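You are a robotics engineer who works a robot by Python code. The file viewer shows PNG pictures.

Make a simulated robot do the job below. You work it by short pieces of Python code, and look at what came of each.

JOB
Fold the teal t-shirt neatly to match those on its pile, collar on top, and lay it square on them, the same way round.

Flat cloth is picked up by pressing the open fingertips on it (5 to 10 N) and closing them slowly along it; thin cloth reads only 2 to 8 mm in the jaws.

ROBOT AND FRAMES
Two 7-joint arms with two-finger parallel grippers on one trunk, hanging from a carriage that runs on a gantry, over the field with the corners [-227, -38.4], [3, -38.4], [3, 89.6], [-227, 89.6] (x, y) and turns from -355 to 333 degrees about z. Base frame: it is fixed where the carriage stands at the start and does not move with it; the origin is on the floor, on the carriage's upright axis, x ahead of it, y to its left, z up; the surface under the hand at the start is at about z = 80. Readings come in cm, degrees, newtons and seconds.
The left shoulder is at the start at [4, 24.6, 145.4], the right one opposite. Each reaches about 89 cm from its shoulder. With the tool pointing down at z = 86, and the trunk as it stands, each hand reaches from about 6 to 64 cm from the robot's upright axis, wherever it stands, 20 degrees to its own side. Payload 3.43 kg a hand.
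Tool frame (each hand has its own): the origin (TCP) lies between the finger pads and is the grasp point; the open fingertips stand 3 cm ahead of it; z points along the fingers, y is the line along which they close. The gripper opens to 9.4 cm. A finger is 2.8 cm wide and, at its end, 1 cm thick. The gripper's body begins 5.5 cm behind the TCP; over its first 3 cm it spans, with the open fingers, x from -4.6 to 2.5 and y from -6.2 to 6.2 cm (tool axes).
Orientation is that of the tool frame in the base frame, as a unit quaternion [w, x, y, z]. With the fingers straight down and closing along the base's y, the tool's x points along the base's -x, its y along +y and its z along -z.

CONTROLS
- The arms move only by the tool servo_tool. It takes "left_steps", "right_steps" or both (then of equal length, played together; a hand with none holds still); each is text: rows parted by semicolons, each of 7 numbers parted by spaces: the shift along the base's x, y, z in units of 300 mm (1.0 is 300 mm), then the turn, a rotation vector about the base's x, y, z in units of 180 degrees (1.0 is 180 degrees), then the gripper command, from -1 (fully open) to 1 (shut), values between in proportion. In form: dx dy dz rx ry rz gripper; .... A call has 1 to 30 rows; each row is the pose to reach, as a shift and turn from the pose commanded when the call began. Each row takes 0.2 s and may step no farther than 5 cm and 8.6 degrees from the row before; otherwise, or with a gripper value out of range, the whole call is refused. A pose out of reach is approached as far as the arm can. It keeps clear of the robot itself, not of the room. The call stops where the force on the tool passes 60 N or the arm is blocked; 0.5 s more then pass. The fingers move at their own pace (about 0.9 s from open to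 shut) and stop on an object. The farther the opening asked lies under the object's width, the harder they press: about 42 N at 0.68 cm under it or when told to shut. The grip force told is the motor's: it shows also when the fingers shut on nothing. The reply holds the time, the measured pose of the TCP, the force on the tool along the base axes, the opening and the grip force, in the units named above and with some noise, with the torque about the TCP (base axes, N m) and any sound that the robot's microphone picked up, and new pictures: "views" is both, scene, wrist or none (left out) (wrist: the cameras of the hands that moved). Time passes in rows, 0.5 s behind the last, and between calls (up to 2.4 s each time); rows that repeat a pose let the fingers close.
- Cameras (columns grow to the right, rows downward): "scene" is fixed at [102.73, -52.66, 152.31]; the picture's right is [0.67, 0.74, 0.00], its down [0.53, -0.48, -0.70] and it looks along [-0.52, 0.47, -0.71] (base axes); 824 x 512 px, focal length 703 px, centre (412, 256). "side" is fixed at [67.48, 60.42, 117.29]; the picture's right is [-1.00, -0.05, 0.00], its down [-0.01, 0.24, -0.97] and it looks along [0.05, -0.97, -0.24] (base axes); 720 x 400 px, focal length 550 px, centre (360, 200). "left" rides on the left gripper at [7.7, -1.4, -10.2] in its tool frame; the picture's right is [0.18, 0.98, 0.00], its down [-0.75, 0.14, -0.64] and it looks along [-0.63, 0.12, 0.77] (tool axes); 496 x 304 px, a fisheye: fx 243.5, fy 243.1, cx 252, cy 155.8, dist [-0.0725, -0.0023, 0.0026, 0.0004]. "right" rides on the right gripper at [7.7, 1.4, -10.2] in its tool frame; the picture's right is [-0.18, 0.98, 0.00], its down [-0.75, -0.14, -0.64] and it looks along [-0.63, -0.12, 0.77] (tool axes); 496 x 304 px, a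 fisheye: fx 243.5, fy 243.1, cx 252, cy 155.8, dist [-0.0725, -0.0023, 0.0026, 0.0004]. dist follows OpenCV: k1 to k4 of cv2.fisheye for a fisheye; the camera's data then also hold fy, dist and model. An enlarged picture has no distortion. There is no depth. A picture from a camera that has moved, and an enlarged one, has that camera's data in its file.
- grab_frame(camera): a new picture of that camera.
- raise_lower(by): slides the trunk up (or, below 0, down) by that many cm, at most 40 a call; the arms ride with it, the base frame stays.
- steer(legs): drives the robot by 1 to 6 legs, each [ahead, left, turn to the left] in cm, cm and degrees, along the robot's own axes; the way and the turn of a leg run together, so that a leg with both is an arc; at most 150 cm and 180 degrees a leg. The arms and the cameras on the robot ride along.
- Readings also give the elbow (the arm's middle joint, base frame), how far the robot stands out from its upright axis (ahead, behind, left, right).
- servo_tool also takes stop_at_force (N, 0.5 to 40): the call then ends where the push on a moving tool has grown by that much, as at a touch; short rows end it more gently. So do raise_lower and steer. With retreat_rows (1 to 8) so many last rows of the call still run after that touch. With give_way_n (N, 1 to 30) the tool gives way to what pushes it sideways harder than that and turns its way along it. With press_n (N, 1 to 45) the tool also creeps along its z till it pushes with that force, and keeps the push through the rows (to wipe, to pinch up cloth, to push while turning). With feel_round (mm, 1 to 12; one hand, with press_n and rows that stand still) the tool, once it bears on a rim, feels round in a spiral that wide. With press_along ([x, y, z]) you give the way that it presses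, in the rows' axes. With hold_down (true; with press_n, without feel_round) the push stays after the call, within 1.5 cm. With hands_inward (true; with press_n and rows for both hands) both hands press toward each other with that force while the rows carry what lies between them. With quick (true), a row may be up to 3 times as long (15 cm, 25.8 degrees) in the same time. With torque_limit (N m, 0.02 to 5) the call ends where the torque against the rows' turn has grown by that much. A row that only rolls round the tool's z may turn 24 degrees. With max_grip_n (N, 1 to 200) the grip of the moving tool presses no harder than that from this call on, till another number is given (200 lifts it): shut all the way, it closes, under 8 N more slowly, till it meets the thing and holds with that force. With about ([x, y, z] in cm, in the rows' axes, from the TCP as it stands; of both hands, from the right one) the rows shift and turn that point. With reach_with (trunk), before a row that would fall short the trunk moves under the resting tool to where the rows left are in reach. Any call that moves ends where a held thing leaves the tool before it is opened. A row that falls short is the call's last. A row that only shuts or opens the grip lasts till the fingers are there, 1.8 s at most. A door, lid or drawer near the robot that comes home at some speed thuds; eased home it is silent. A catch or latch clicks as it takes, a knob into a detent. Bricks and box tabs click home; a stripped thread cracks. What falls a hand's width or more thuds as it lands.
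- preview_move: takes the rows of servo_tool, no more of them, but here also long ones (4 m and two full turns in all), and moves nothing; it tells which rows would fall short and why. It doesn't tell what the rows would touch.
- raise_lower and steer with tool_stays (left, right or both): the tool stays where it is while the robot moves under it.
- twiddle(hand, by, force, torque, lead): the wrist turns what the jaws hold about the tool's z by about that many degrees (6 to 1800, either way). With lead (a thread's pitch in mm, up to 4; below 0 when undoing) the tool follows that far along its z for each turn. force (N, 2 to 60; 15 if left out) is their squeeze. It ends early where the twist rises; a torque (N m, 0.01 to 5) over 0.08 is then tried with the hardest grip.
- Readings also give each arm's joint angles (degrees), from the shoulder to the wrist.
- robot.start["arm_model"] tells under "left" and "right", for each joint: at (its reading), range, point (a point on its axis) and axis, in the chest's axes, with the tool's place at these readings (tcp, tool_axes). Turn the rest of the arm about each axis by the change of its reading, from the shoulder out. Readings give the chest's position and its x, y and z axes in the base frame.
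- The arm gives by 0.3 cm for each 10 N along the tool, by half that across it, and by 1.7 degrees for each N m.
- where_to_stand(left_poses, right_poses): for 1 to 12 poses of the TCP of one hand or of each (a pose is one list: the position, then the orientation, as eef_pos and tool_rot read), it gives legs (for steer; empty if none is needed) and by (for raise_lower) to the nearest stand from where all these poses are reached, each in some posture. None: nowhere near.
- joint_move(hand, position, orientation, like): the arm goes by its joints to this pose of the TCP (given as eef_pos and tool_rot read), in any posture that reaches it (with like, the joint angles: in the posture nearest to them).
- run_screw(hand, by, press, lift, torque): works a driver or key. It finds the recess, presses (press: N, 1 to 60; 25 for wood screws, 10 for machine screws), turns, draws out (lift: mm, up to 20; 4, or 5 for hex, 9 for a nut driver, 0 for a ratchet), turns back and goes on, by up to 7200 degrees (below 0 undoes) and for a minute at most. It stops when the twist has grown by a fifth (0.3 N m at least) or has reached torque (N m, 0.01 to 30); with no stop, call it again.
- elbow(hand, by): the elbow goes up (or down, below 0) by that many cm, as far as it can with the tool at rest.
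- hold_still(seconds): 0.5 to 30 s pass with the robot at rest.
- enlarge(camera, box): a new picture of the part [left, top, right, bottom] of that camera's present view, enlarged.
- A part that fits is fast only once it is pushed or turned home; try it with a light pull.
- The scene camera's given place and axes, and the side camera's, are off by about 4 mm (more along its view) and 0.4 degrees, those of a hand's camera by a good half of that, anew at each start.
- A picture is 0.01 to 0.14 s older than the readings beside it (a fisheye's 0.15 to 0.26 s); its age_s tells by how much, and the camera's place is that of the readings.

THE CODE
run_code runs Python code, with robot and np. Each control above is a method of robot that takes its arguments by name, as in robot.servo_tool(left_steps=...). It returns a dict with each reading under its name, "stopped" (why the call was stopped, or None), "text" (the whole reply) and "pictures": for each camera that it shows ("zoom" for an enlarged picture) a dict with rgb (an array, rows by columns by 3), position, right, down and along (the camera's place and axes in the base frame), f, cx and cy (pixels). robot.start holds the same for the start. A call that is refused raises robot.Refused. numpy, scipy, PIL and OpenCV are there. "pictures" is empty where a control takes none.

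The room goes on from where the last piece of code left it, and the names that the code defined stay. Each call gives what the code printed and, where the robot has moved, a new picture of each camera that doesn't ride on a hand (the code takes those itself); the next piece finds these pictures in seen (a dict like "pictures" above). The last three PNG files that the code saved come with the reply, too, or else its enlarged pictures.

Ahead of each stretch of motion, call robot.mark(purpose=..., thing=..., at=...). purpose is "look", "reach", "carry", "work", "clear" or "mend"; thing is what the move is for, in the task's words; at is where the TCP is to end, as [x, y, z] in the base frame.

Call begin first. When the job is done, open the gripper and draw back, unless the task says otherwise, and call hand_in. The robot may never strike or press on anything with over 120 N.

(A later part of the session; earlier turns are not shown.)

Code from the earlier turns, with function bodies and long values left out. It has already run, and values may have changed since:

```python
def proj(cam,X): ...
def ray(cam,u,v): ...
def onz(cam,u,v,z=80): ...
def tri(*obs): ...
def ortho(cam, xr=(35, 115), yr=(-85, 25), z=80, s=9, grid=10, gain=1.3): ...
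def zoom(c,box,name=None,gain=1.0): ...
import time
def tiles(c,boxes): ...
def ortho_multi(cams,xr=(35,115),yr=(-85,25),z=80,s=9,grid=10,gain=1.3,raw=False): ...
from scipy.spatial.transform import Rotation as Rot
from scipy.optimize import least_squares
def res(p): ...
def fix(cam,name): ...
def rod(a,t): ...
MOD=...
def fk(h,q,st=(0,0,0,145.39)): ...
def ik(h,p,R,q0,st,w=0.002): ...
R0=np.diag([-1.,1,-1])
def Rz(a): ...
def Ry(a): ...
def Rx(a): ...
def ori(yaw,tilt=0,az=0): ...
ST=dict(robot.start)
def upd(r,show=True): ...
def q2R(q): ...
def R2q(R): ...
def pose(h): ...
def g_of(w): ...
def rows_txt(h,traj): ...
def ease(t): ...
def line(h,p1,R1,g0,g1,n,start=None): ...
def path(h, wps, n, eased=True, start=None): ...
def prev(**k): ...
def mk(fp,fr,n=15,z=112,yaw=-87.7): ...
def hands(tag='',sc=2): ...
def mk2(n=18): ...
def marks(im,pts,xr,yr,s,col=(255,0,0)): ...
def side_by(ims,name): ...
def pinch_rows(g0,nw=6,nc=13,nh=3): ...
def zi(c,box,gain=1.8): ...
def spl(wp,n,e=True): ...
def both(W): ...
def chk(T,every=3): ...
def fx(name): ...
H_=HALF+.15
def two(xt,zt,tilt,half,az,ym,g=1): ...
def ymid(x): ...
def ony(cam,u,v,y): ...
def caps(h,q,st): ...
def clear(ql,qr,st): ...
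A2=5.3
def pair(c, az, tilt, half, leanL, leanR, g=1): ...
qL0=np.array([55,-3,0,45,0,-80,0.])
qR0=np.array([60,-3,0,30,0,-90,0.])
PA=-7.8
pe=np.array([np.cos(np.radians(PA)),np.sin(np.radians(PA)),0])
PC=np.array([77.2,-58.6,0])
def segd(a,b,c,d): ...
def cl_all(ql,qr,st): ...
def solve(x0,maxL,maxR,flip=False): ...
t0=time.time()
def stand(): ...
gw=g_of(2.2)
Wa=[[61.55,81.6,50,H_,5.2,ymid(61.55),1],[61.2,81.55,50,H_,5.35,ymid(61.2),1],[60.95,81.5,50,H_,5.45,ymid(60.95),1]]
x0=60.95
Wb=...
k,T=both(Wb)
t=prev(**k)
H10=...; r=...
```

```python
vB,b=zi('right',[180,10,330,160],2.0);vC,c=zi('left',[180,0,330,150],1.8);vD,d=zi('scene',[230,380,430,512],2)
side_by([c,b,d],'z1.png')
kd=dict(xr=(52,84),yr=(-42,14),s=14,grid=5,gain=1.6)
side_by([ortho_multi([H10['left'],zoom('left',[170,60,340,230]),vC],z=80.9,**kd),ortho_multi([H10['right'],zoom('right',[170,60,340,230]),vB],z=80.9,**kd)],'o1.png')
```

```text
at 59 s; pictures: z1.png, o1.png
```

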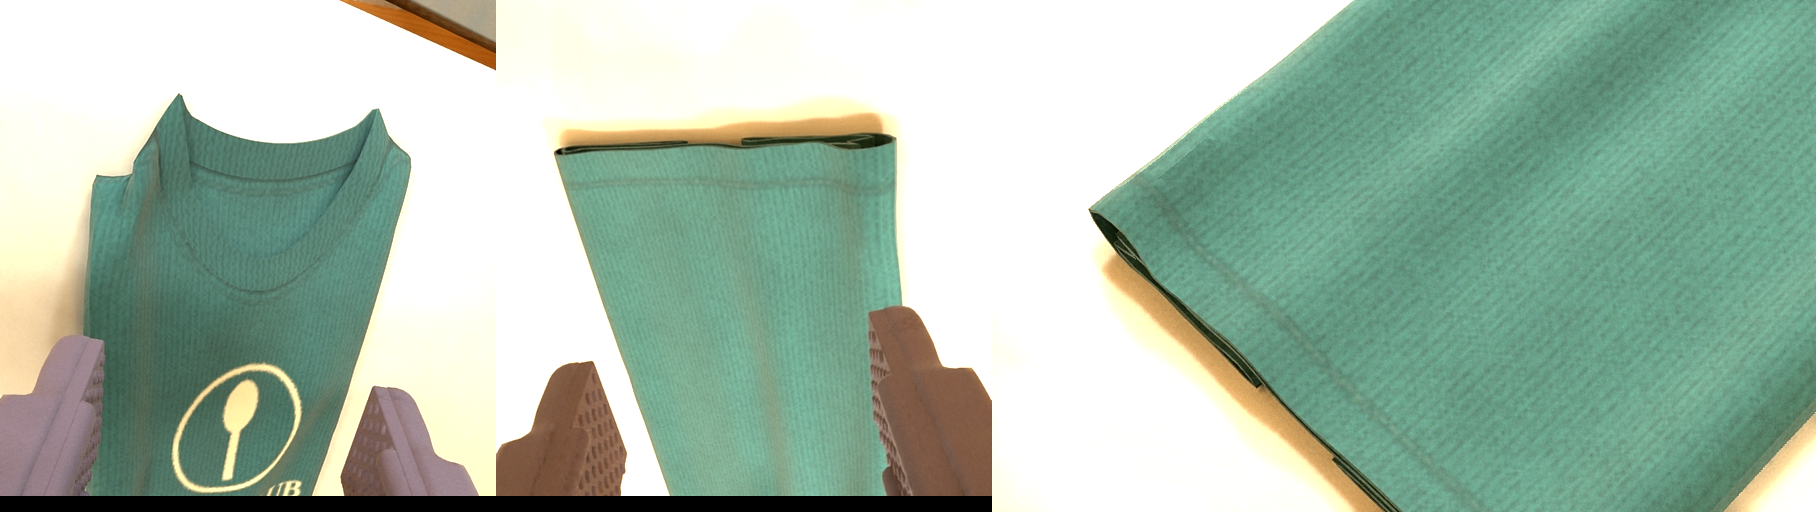

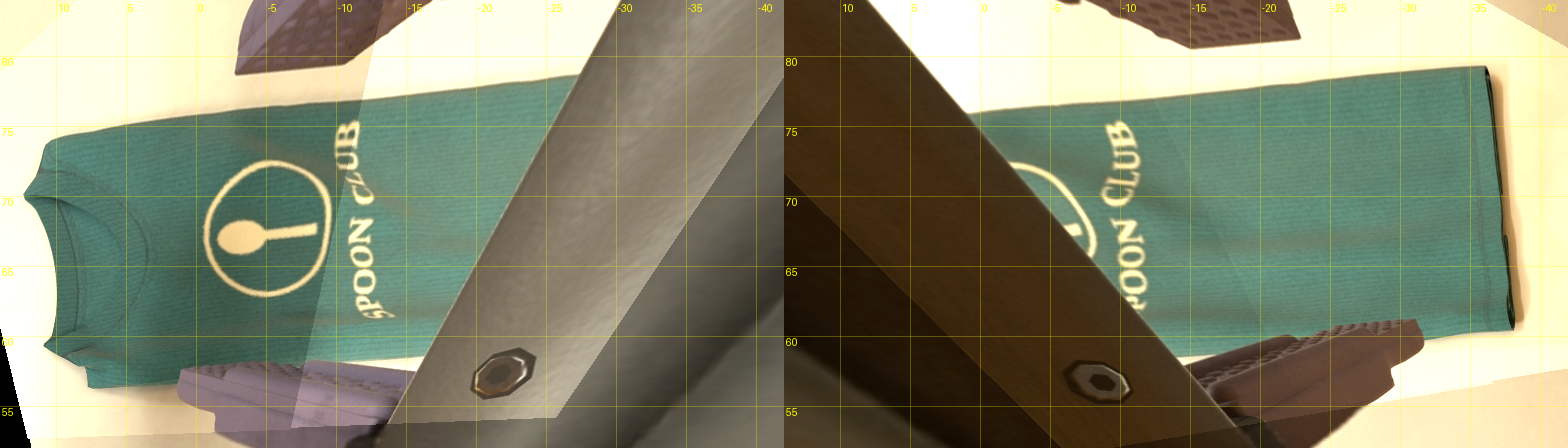

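```python
A2=5.6;e2=np.array([np.cos(np.radians(A2)),np.sin(np.radians(A2)),0])
HP=7.45;C2=np.array([67.8,-13.4,0])+0.45*e2
def solve(x0,maxL,maxR,yfix=None):
    def unp(x): return x[:7],x[7:14],(2.8,x[14],x[15],x[16]),x[17],x[18]
    def f(x):
        ql,qr,st,lL,lR=unp(x);T=pair(C2+[0,0,80.8],90+A2,0,HP,lL,lR);r=[]
        for h,q in(('left',ql),('right',qr)):
            a,b,_=fk(h,q,st);Rt=T[h][1]
            r+=list((a-T[h][0])*10)+list(Rot.from_matrix(b@Rt.T).as_rotvec()*250)
        r+=list(np.maximum(0,7-cl_all(ql,qr,st)));r+=[0.02*lL,0.05*lR];r+=list(0.01*(x-x0))
        return np.array(r)
    rg=MOD['left']['rg'];lo=rg[:,0]+6;hi=rg[:,1]-6;lo[3]=24;lo[5]=-96
    L=np.r_[lo,lo,-38.2,0,105,5,0];U=np.r_[hi,hi,20 if yfix is None else yfix,70,150,maxL,maxR]
    s=least_squares(f,np.clip(x0,L+.01,U-.01),bounds=(L,U),max_nfev=60)
    ql,qr,st,lL,lR=unp(s.x);print(np.array(st),round(lL),round(lR),ql,qr,'err',np.abs(s.fun[:12]).max().round(2),clear(ql,qr,st)[:3]);return s.x
xi=np.r_[[40,-10,-35,55,-15,-70,20],[60,5,0,30,-10,-85,40],-35,38,122,28,4]
for mL in(22,26,30): solve(xi,mL,8)
solve(xi,28,8,-38.0)
def rel_to_now(T,stT):
    sn=stand();out={}
    for h,(p,R,g) in T.items():
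        Q=Rz(sn[2]-stT[2]);out[h]=(np.array([sn[0],sn[1],sn[3]])+Q@(p-np.array([stT[0],stT[1],stT[3]])),Q@R,g)
    return out
g7=g_of(7.5)
for stT,lL,lR in[((2.8,-38.2,40,122),28,2),((2.8,-35,38,122),28,2),((2.8,-35,38,122),24,0),((2.8,-38.2,42,122),32,2)]:
    T=rel_to_now(pair(C2+[0,0,83.5],90+A2,0,HP,lL,lR,g7),stT)
    tl=line('left',T['left'][0],T['left'][1],-0.3,g7,24);tr=line('right',T['right'][0],T['right'][1],-0.3,g7,24)
    print(stT,lL,lR,T['left'][0],T['right'][0],prev(left_steps=rows_txt('left',tl),right_steps=rows_txt('right',tr)))
```

```text
[  2.8 -34.2  37.3 114.3] 22 0 [ 76.1 -17.  -75.   43.6 -70.4 -31.5 107.1] [ 68.    5.7   4.3  24.  -42.1 -92.8  66.9] err 0.59 [(5.0, 'body', 'cam'), (5.1, 'l5', 'fore'), (6.0, 'wr', 'cam')]
[  2.8 -35.2  40.1 117.6] 26 0 [ 60.6 -17.  -57.2  47.1 -59.  -52.8  83.2] [ 65.1   8.1   3.1  24.  -40.7 -89.2  66.6] err 0.2 [(5.7, 'body', 'cam'), (6.2, 'l5', 'fore'), (6.9, 'wr', 'cam')]
[  2.8 -34.5  40.3 121.7] 30 0 [ 42.  -17.  -46.9  56.7 -28.5 -64.9  45.9] [ 61.7   8.3   1.4  24.  -33.2 -85.1  59.8] err 0.06 [(6.5, 'body', 'cam'), (6.9, 'l5', 'fore'), (7.8, 'wr', 'cam')]
[  2.8 -38.   42.5 117.2] 28 0 [ 56.8 -17.  -51.3  48.8 -53.4 -56.8  71.4] [ 65.5   8.    3.4  24.  -33.5 -89.7  61.7] err 0.12 [(6.1, 'body', 'cam'), (6.6, 'l5', 'fore'), (7.4, 'wr', 'cam')]
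(2.8, -38.2, 40, 122) 28 2 [ 61.6 -32.9 107.2] [ 75.  -42.1 107.5] every row is in reach
(2.8, -35, 38, 122) 28 2 [ 60.2 -33.4 107.2] [ 73.9 -42.1 107.5] every row is in reach
(2.8, -35, 38, 122) 24 0 [ 60.4 -33.5 107.3] [ 74.  -42.1 107.5] every row is in reach
(2.8, -38.2, 42, 122) 32 2 [ 60.8 -34.8 107.1] [ 74.  -44.6 107.5] every row is in reach
at 59 s; pictures: scene, side
```

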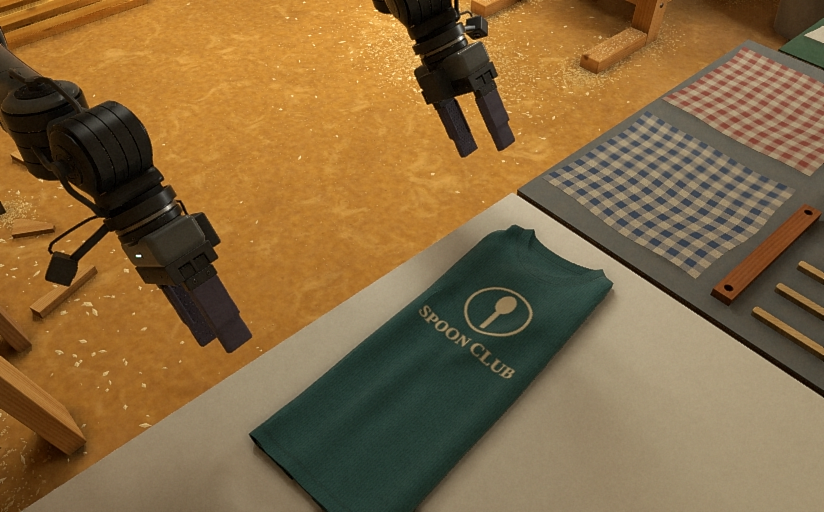

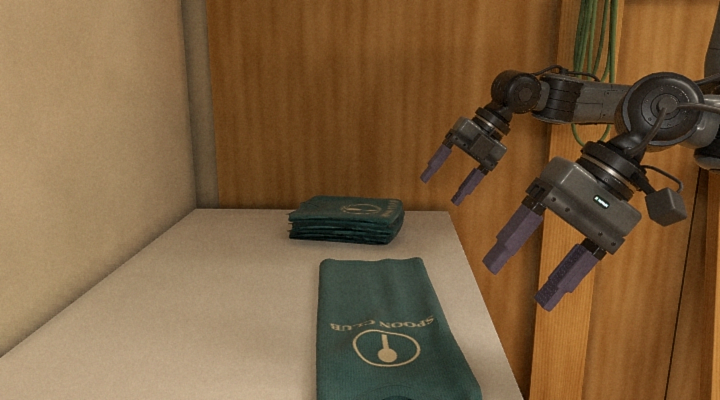

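```python
def test(stT,lL,lR,hp=HP,dx=0,dz=-3):
    T=rel_to_now(pair(C2+[dx,0,83.5],90+A2,0,hp,lL,lR,g7),stT)
    tl=line('left',T['left'][0],T['left'][1],-0.3,g7,24);tr=line('right',T['right'][0],T['right'][1],-0.3,g7,24)
    for i in(1,2,3):
        tl.append((T['left'][0]+[0,0,dz*i/3],T['left'][1],g7));tr.append((T['right'][0]+[0,0,dz*i/3],T['right'][1],g7))
    print(stT,lL,lR,hp,dx,prev(left_steps=rows_txt('left',tl),right_steps=rows_txt('right',tr))[:420])
for a in[((2.8,-38.2,40,122),26,1),((2.8,-38.2,40,122),26,1,HP,1.0),((2.8,-38.2,40,122),26,1,HP,-1.0),((2.8,-38.2,40,122),26,1,6.5),((2.8,-38.2,40,122),26,1,5.5),((2.8,-38.2,40,122),26,1,4),((2.8,-38.2,40,122),20,1),((2.8,-38.2,40,122),14,1),((2.8,-38.2,41,120),24,2),((2.8,-36,39,121),24,2),((2.8,-36,39,121),24,2,HP,1.2),((2.8,-36,39,121),24,2,6.3)]: test(*a)
```

```text
(2.8, -38.2, 40, 122) 26 1 7.45 0 right hand would fall short: row 27 (row 27: the arm is stretched; short by 0.9 cm and 0.0 degrees; the last pose is in reach with the trunk moved by -5.0 cm; with reach_with the robot looks for a place from which the rows are in reach)
(2.8, -38.2, 40, 122) 26 1 7.45 1.0 right hand would fall short: row 24, 25, 26, 27 (row 24: the arm is stretched; short by 0.3 cm and 1.0 degrees; the last pose is in reach with the trunk moved by -5.0 cm; with reach_with the robot looks for a place from which the rows are in reach)
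(2.8, -38.2, 40, 122) 26 1 7.45 -1.0 every row is in reach
(2.8, -38.2, 40, 122) 26 1 6.5 0 every row is in reach
(2.8, -38.2, 40, 122) 26 1 5.5 0 every row is in reach
(2.8, -38.2, 40, 122) 26 1 4 0 left hand would fall short: row 20, 21, 22, 23, 24, 25, 26 (row 20: the arm would meet the other arm; short by 0.5 cm and 1.0 degrees; another posture of the arm reaches the last pose; with reach_with the robot looks for a place from which the rows are in reach)
(2.8, -38.2, 40, 122) 20 1 7.45 0 right hand would fall short: row 27 (row 27: the arm is stretched; short by 0.9 cm and 0.0 degrees; the last pose is in reach with the trunk moved by -5.0 cm; with reach_with the robot looks for a place from which the rows are in reach)
(2.8, -38.2, 40, 122) 14 1 7.45 0 left hand would fall short: row 23, 24, 25, 26, 27 (row 23: joint 2 at its end (1 is at the shoulder); short by 1.0 cm and 1.0 degrees; no clear posture reaches the last pose from here; it does with the tool turned by [-8.0, -12.0, 0.0] degrees about the base axes; with reach_with the robot looks for a place from which the rows are in reach)
right hand would fall short: row 27 (row 27: the arm is stretched; short by 
(2.8, -38.2, 41, 120) 24 2 7.45 0 every row is in reach
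(2.8, -36, 39, 121) 24 2 7.45 0 every row is in reach
(2.8, -36, 39, 121) 24 2 7.45 1.2 every row is in reach
(2.8, -36, 39, 121) 24 2 6.3 0 left hand would fall short: row 23, 24 (row 23: the arm would meet the other arm; short by 1.3 cm and 2.0 degrees; another posture of the arm reaches the last pose; with reach_with the robot looks for a place from which the rows are in reach)
at 59 s; pictures: scene, side
```

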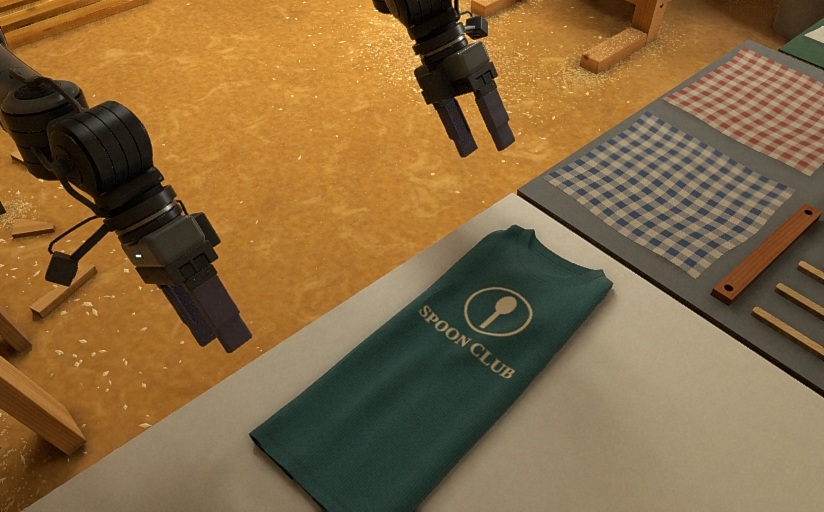

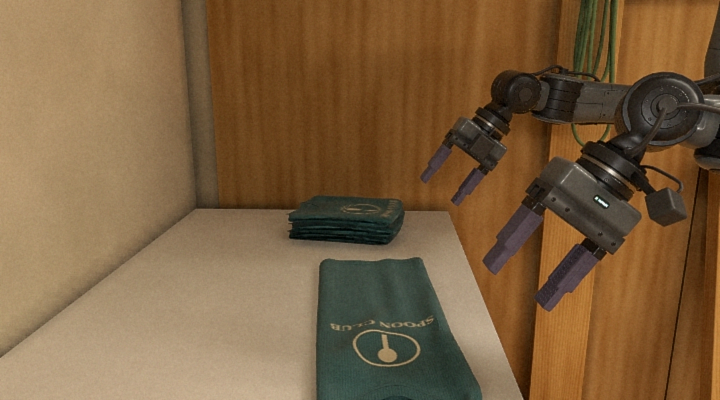

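```python
for stT,lL,lR in[((2.8,-38.2,41,120),25,2),((2.8,-38.2,41.5,120.5),26,1),((2.8,-38.2,41,119),25,1)]:
    for hp,dx in[(HP,0),(6.3,0),(HP,1.0),(HP,-1.0)]: test(stT,lL,lR,hp,dx)
```

```text
(2.8, -38.2, 41, 120) 25 2 7.45 0 every row is in reach
(2.8, -38.2, 41, 120) 25 2 6.3 0 left hand would fall short: row 24 (row 24: the arm would meet the robot's body; short by 0.8 cm and 1.0 degrees; another posture of the arm reaches the last pose; with reach_with the robot looks for a place from which the rows are in reach)
(2.8, -38.2, 41, 120) 25 2 7.45 1.0 every row is in reach
(2.8, -38.2, 41, 120) 25 2 7.45 -1.0 every row is in reach
(2.8, -38.2, 41.5, 120.5) 26 1 7.45 0 every row is in reach
(2.8, -38.2, 41.5, 120.5) 26 1 6.3 0 every row is in reach
(2.8, -38.2, 41.5, 120.5) 26 1 7.45 1.0 every row is in reach
(2.8, -38.2, 41.5, 120.5) 26 1 7.45 -1.0 every row is in reach
(2.8, -38.2, 41, 119) 25 1 7.45 0 every row is in reach
(2.8, -38.2, 41, 119) 25 1 6.3 0 every row is in reach
(2.8, -38.2, 41, 119) 25 1 7.45 1.0 every row is in reach
(2.8, -38.2, 41, 119) 25 1 7.45 -1.0 every row is in reach
at 59 s; pictures: scene, side
```

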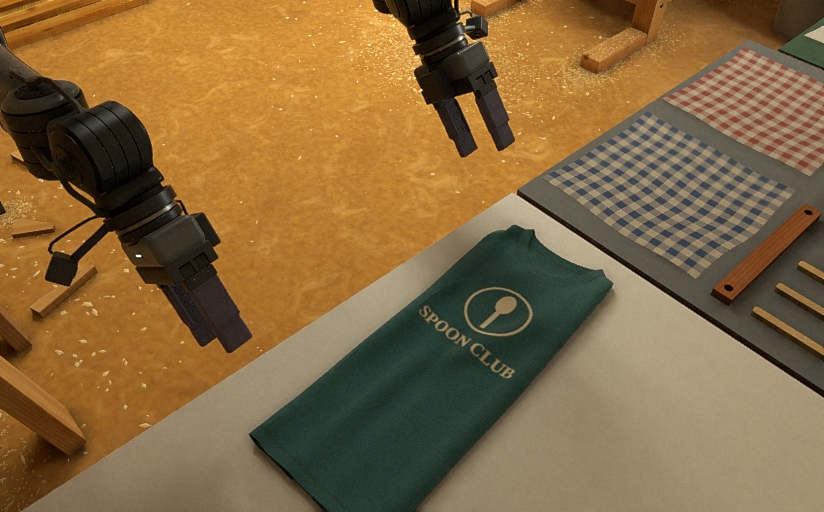

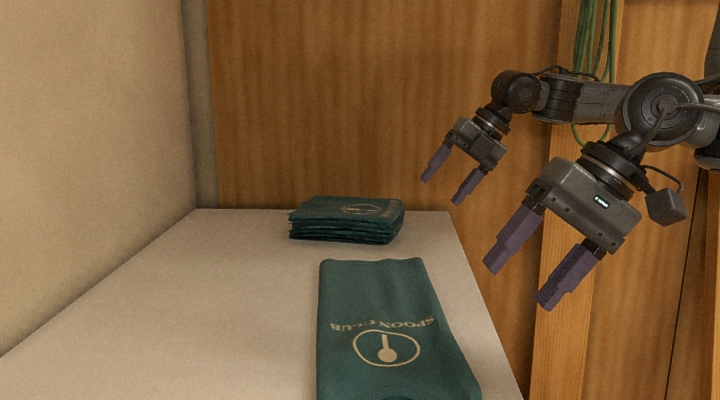

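```python
robot.mark(purpose='reach',thing='teal t-shirt, its half-fold line',at=[75.7,-12.6,83.6])
th=41.6;d=Rz(-th/2+0.1)@np.array([0,-23.3,0])/(np.sin(np.radians(th/2))/np.radians(th/2));print(d)
r=upd(robot.steer(legs=[[float(d[0]),float(d[1]),th]]))
print(ST['chest axes'],ST['stands out'])
```

```text
[ -8.4 -22.3   0. ]
t 61.8 stopped: None
  left [26.11, 10.16, 96.97] [0.11, 0.347, 0.886, 0.287] F [-2.5, 1.4, -1.2] w 6.15 gf 0.0 q [-2.2, 19.3, -24.7, 107.7, 10.7, -67.3, -64.7]
  right [57.79, -19.06, 96.98] [-0.289, 0.885, -0.347, 0.11] F [0.4, 1.1, -1.0] w 6.12 gf 0.0 q [-1.3, 2.9, -1.6, 101.5, -10.7, -63.6, -81.6]
  base [2.91, -37.77, 41.9] chest [3.0, -37.98, 143.04]
   ['stops so far: 2']
[[0.7444, 0.6677, 0.0], [-0.6677, 0.7444, 0.0001], [0.0, -0.0001, 1.0]] [59.0, 9.0, 42.0, 34.0]
at 62 s; pictures: scene, side
```

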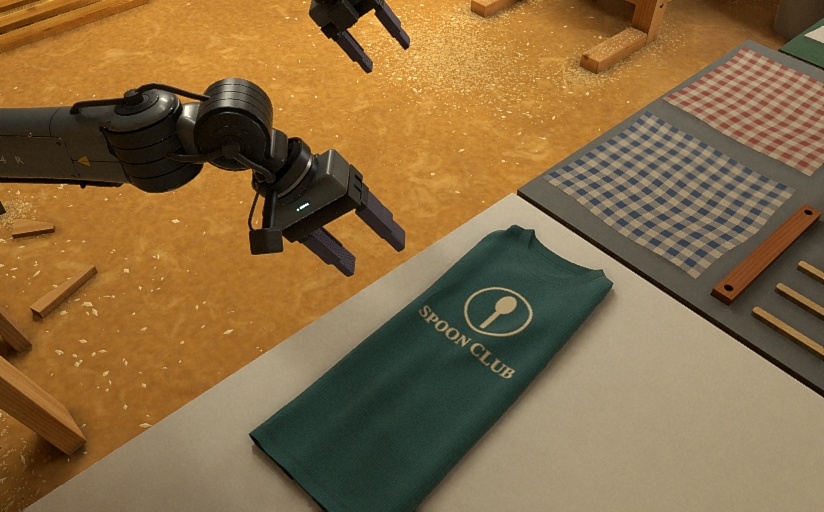

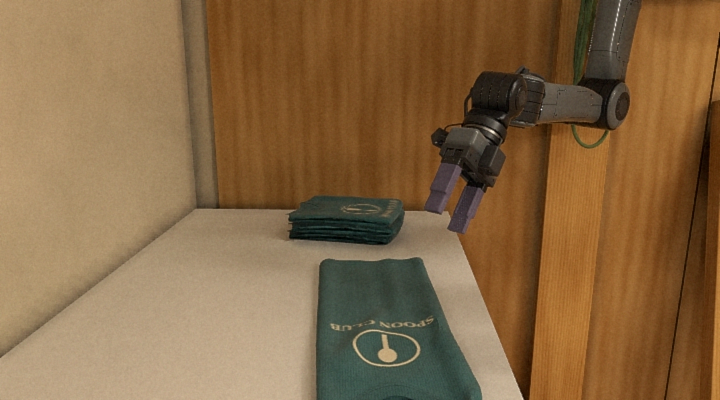

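```python
LL,LR=26,1
T=pair(C2+[0,0,106.0],90+A2,0,HP,LL,LR,g7)
tl=line('left',T['left'][0],T['left'][1],-0.3,g7,25);tr=line('right',T['right'][0],T['right'][1],-0.3,g7,22);tr+=[tr[-1]]*3
k=dict(left_steps=rows_txt('left',tl),right_steps=rows_txt('right',tr));t=prev(**k);print(t)
if 'every row' in t:
    r=upd(robot.servo_tool(**k))
    print(clear(np.array(ST['left_joint angles']),np.array(ST['right_joint angles']),stand()),ST['left_elbow'],ST['right_elbow'])
    H11=hands()
```

```text
every row is in reach
t 69.7 stopped: None
  left [59.54, -14.25, 108.65] [0.222, -0.047, 0.974, 0.013] F [-3.5, 2.6, -0.8] w 7.35 gf 0.1 q [58.6, -17.7, -51.7, 45.3, -55.7, -55.8, 73.3]
  right [75.55, -12.65, 108.95] [0.008, -0.049, 0.999, 0.0] F [-0.6, -0.9, 0.5] w 7.42 gf 0.1 q [66.1, -0.1, 1.2, 22.3, 36.7, -87.1, -0.7]
  base [2.92, -37.79, 41.9] chest [3.01, -38.0, 143.02]
   ["left joints allow a turn about the tool's z of: [310.0, -70.0]", "right joints allow a turn about the tool's z of: [170.0, -240.0]", 'stops so far: 2']
[(0.2, 'l5', 'fore'), (1.2, 'wr', 'fore'), (4.8, 'body', 'fore')] [18.8, -7.8, 128.2] [46.4, -32.1, 132.2]
at 70 s; pictures: scene, side, hands.png
```

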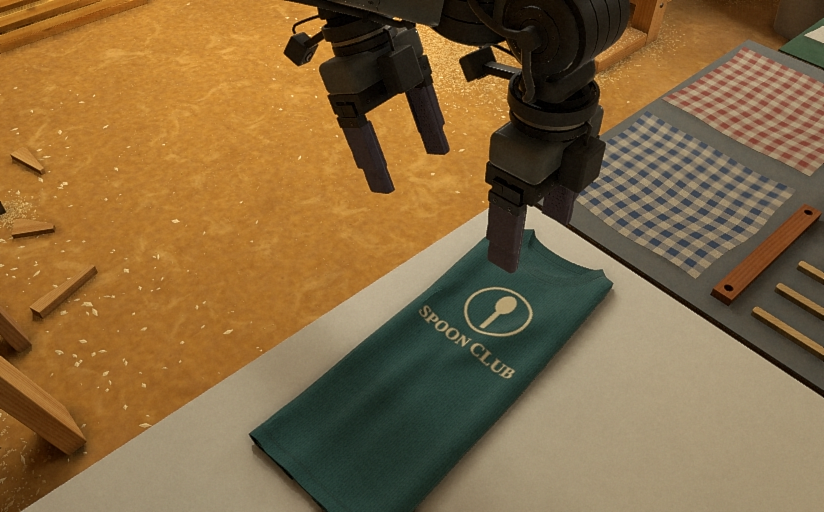

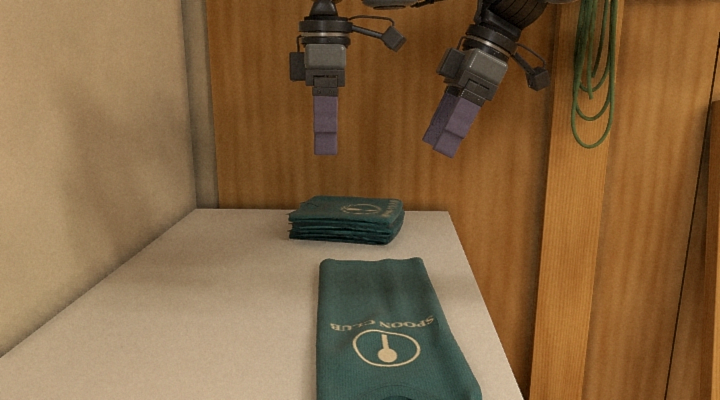

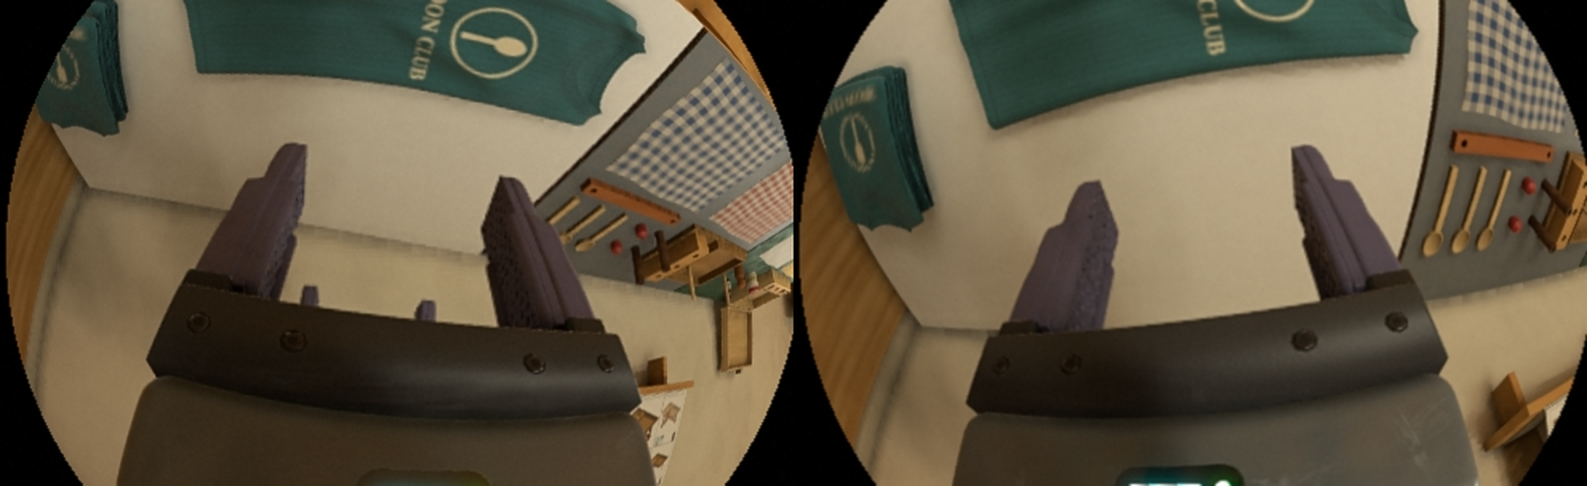

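```python
r=upd(robot.raise_lower(by=-22.8))
print(clear(np.array(ST['left_joint angles']),np.array(ST['right_joint angles']),stand()),ST['left_elbow'],ST['right_elbow'])
H12=hands()
ke=dict(xr=(52,84),yr=(-28,2),s=22,grid=5,gain=1.6)
pts=[C2-HP*e2,C2+HP*e2]
side_by([marks(ortho_multi([H12[h]],z=80.8,**ke),pts,ke['xr'],ke['yr'],22) for h in('left','right')],'o1.png')
side_by([ortho_multi([H11[h]],z=80.8,**kd) for h in('left','right')],'o2.png')
```

```text
t 73.0 stopped: None
  left [59.48, -14.21, 85.96] [0.223, -0.046, 0.974, 0.013] F [-1.8, 0.7, -0.7] w 7.35 gf 0.1 q [58.3, -17.6, -51.3, 45.8, -55.8, -56.2, 73.1]
  right [75.56, -12.62, 86.27] [0.008, -0.048, 0.999, 0.0] F [0.2, 0.2, 1.4] w 7.42 gf 0.1 q [66.7, -0.3, 1.6, 21.2, 37.5, -86.5, -1.5]
  base [2.92, -37.79, 41.9] chest [3.01, -38.0, 120.25]
   ['stops so far: 2']
[(0.2, 'l5', 'fore'), (1.2, 'wr', 'fore'), (4.9, 'body', 'fore')] [18.7, -7.7, 105.3] [46.5, -32.0, 109.7]
at 73 s; pictures: scene, side, hands.png, o1.png, o2.png
```

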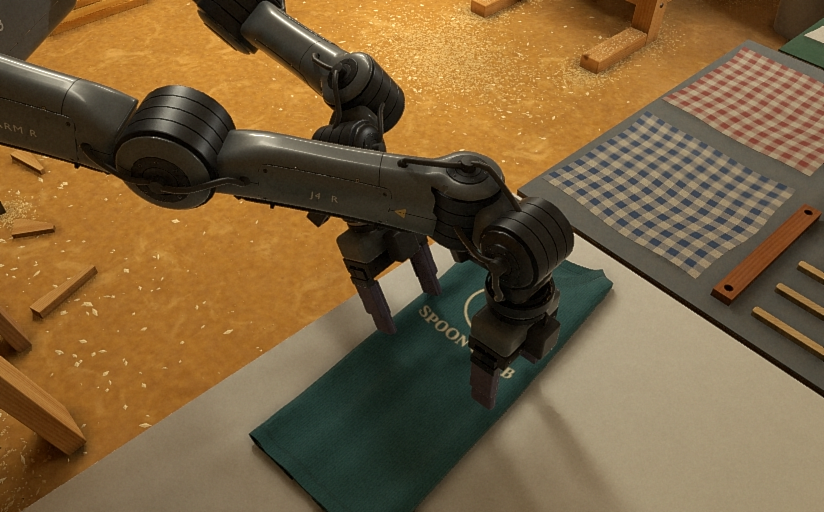

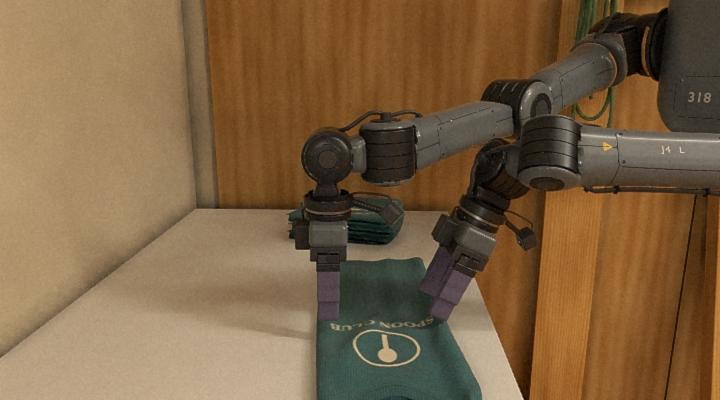

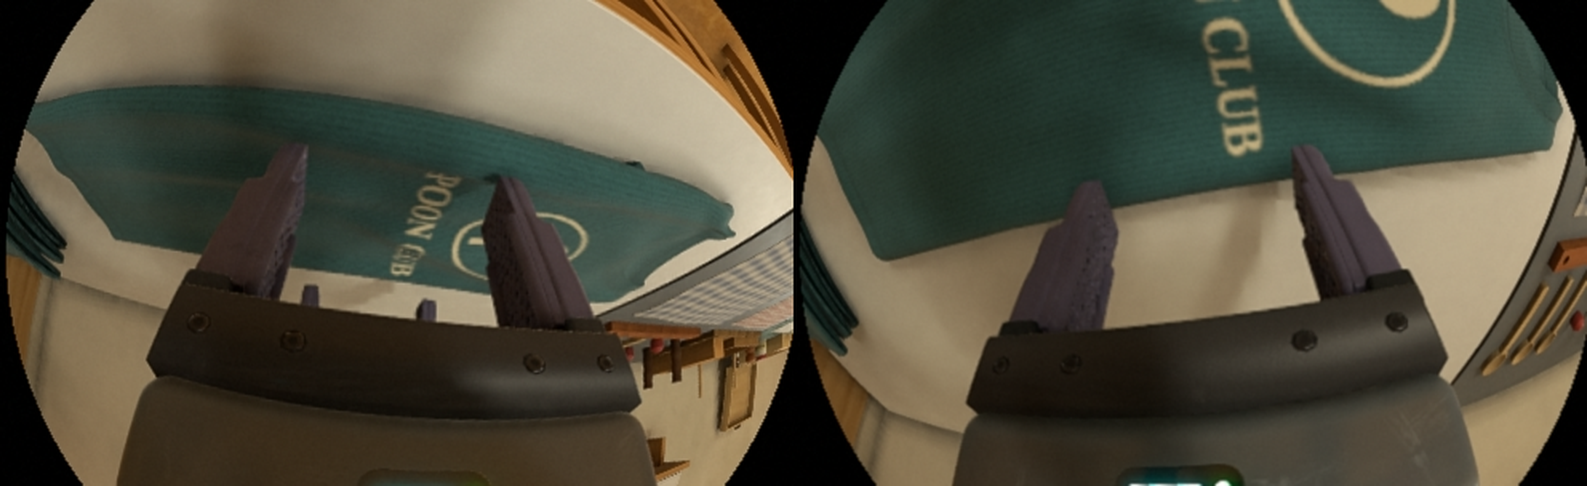

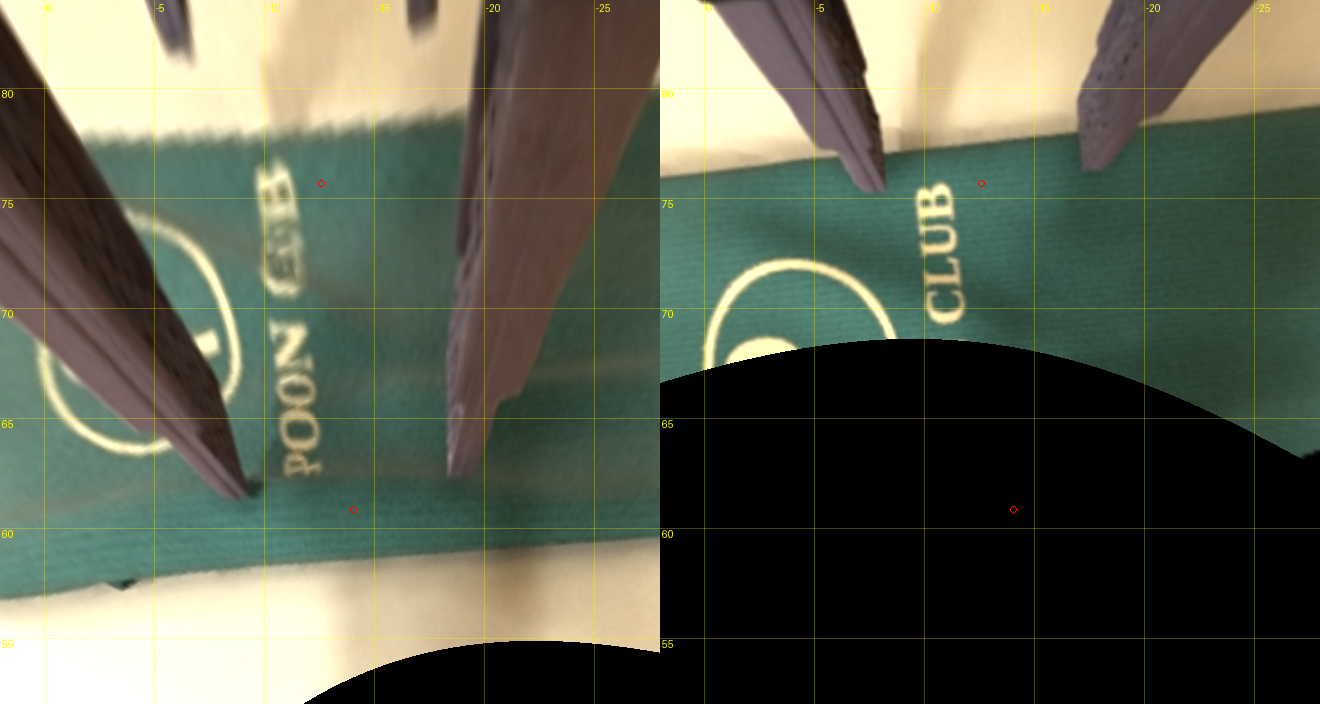

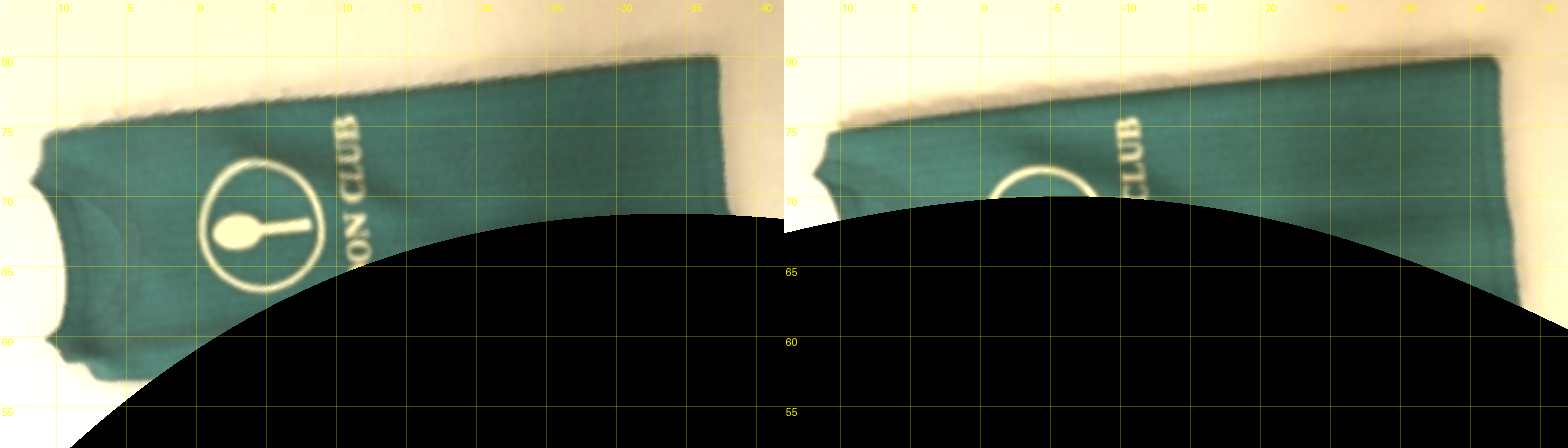

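```python
T=pair(C2+0.1*e2+[0,0,81.0],90+A2,0,HP+0.1,LL,LR,g7)
tl=line('left',T['left'][0]+[0,0,0.4],T['left'][1],g7,g7,4);tr=line('right',T['right'][0],T['right'][1],g7,g7,4)
k=dict(left_steps=rows_txt('left',tl),right_steps=rows_txt('right',tr));t=prev(**k);print(t)
if 'every row' in t:
    r=upd(robot.servo_tool(**k))
    if not r['stopped']:
        robot.mark(purpose='work',thing='pinch up the teal t-shirt on its half-fold line',at=[75.8,-12.6,83.5])
        r=upd(robot.servo_tool(left_steps=pinch_rows(g7,6,16,3),right_steps=pinch_rows(g7,6,16,3),press_n=8,press_along=[0,0,-1]))
    H13=hands()
    a=zi('left',[195,45,315,165],2)[1];b=zi('right',[190,40,310,160],2.4)[1];c=zi('side',[290,250,490,380],2)[1]
    side_by([a,b,c],'z1.png')
```

```text
every row is in reach
t 74.3 stopped: None
  left [59.56, -14.29, 84.01] [0.226, -0.047, 0.973, 0.01] F [-0.8, 0.4, 0.4] w 7.35 gf 0.0 q [57.2, -17.3, -53.4, 44.6, -52.1, -54.0, 71.0]
  right [75.87, -12.58, 84.01] [0.008, -0.049, 0.999, 0.0] F [-0.8, -0.4, 0.4] w 7.42 gf 0.1 q [67.8, 0.4, 3.9, 15.7, 29.1, -81.7, 5.6]
  base [2.92, -37.79, 41.9] chest [3.01, -38.0, 120.25]
   ["left joints allow a turn about the tool's z of: [310.0, -70.0]", "right joints allow a turn about the tool's z of: [170.0, -230.0]", 'stops so far: 2']
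t 84.7 stopped: None
  left [59.82, -14.17, 83.65] [0.229, -0.048, 0.972, 0.011] F [-2.5, 1.9, 8.3] w 0.82 gf 21.1 q [56.9, -17.2, -54.0, 44.3, -50.7, -53.5, 70.2]
  right [76.13, -12.39, 83.48] [0.007, -0.048, 0.999, 0.002] F [-0.8, 1.4, 8.1] w 0.75 gf 19.2 q [68.8, 1.0, 4.5, 12.7, 24.2, -79.9, 10.0]
  base [2.92, -37.79, 41.9] chest [3.1, -37.95, 120.25]
   ["left joints allow a turn about the tool's z of: [310.0, -60.0]", "right joints allow a turn about the tool's z of: [160.0, -230.0]", 'stops so far: 2']
at 85 s; pictures: scene, side, hands.png, z1.png
```

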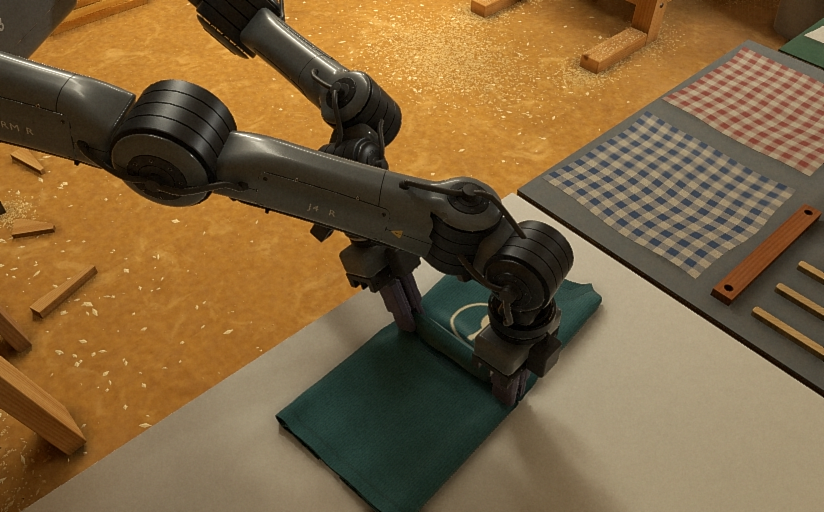

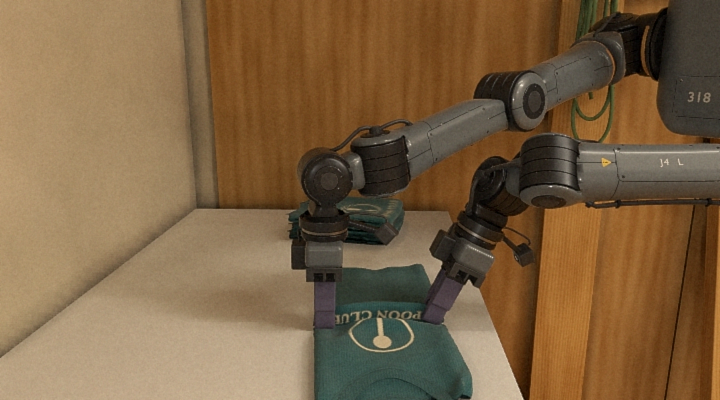

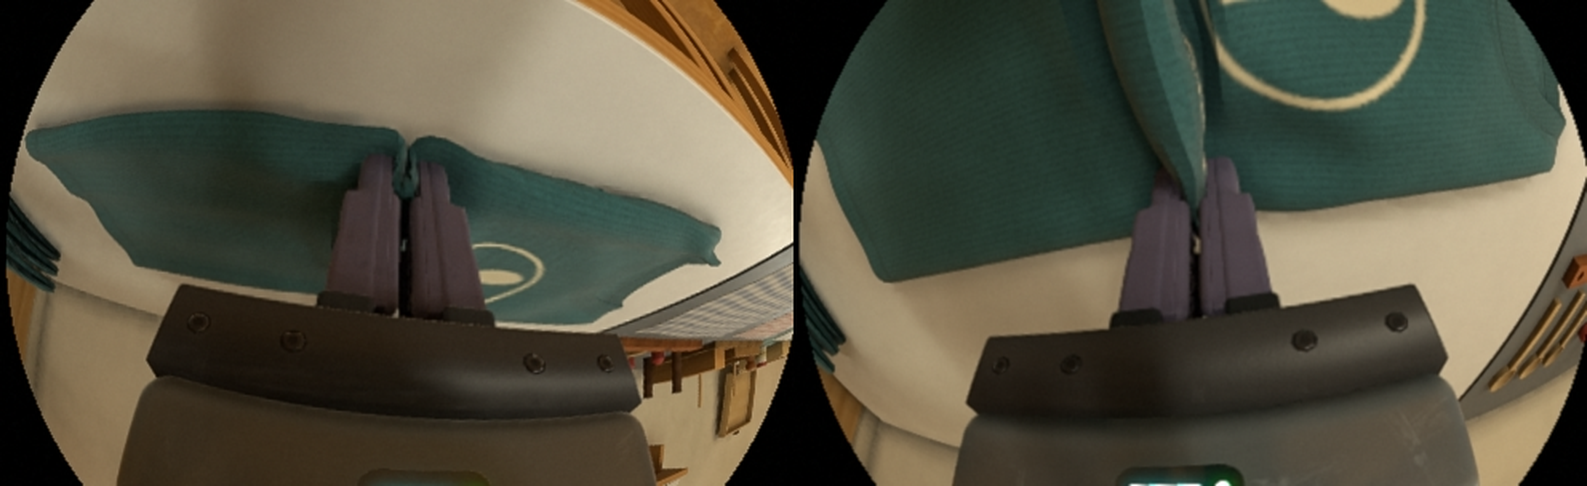

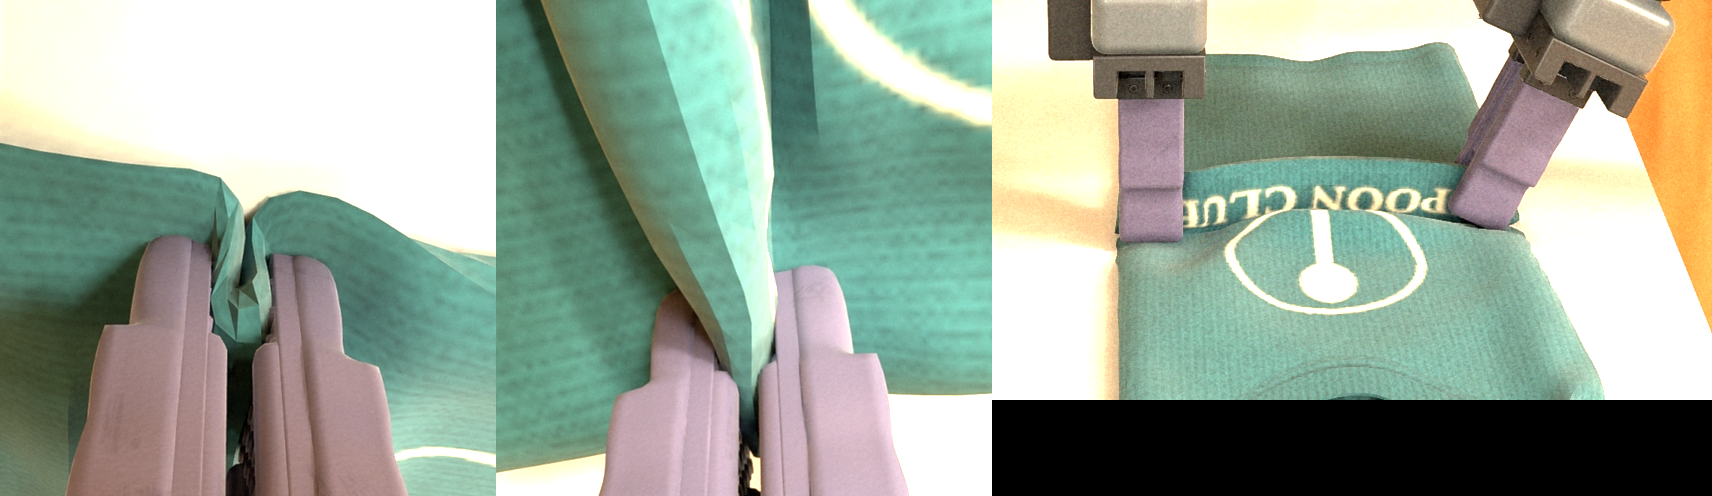

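```python
robot.mark(purpose='work',thing='fold the teal t-shirt in half by lifting its middle',at=[75.9,-12.6,110.5])
r=upd(robot.raise_lower(by=27))
H14=hands()
c=zi('side',[250,130,520,340],1.8)[1];d=zi('scene',[330,130,630,430],2)[1]
side_by([c,d],'z1.png')
```

```text
t 89.4 stopped: None
  left [59.55, -14.22, 110.16] [0.226, -0.047, 0.973, 0.01] F [-1.4, 0.9, -2.1] w 0.8 gf 20.1 q [56.7, -17.2, -54.2, 44.1, -50.5, -53.3, 70.0]
  right [75.85, -12.62, 109.95] [0.006, -0.048, 0.999, 0.0] F [-0.7, -0.2, -0.1] w 0.75 gf 18.8 q [68.2, 0.9, 4.5, 13.3, 24.9, -79.9, 9.3]
  base [2.92, -37.79, 41.9] chest [3.01, -38.0, 147.25]
   ['stops so far: 2']
at 90 s; pictures: scene, side, hands.png, z1.png
```

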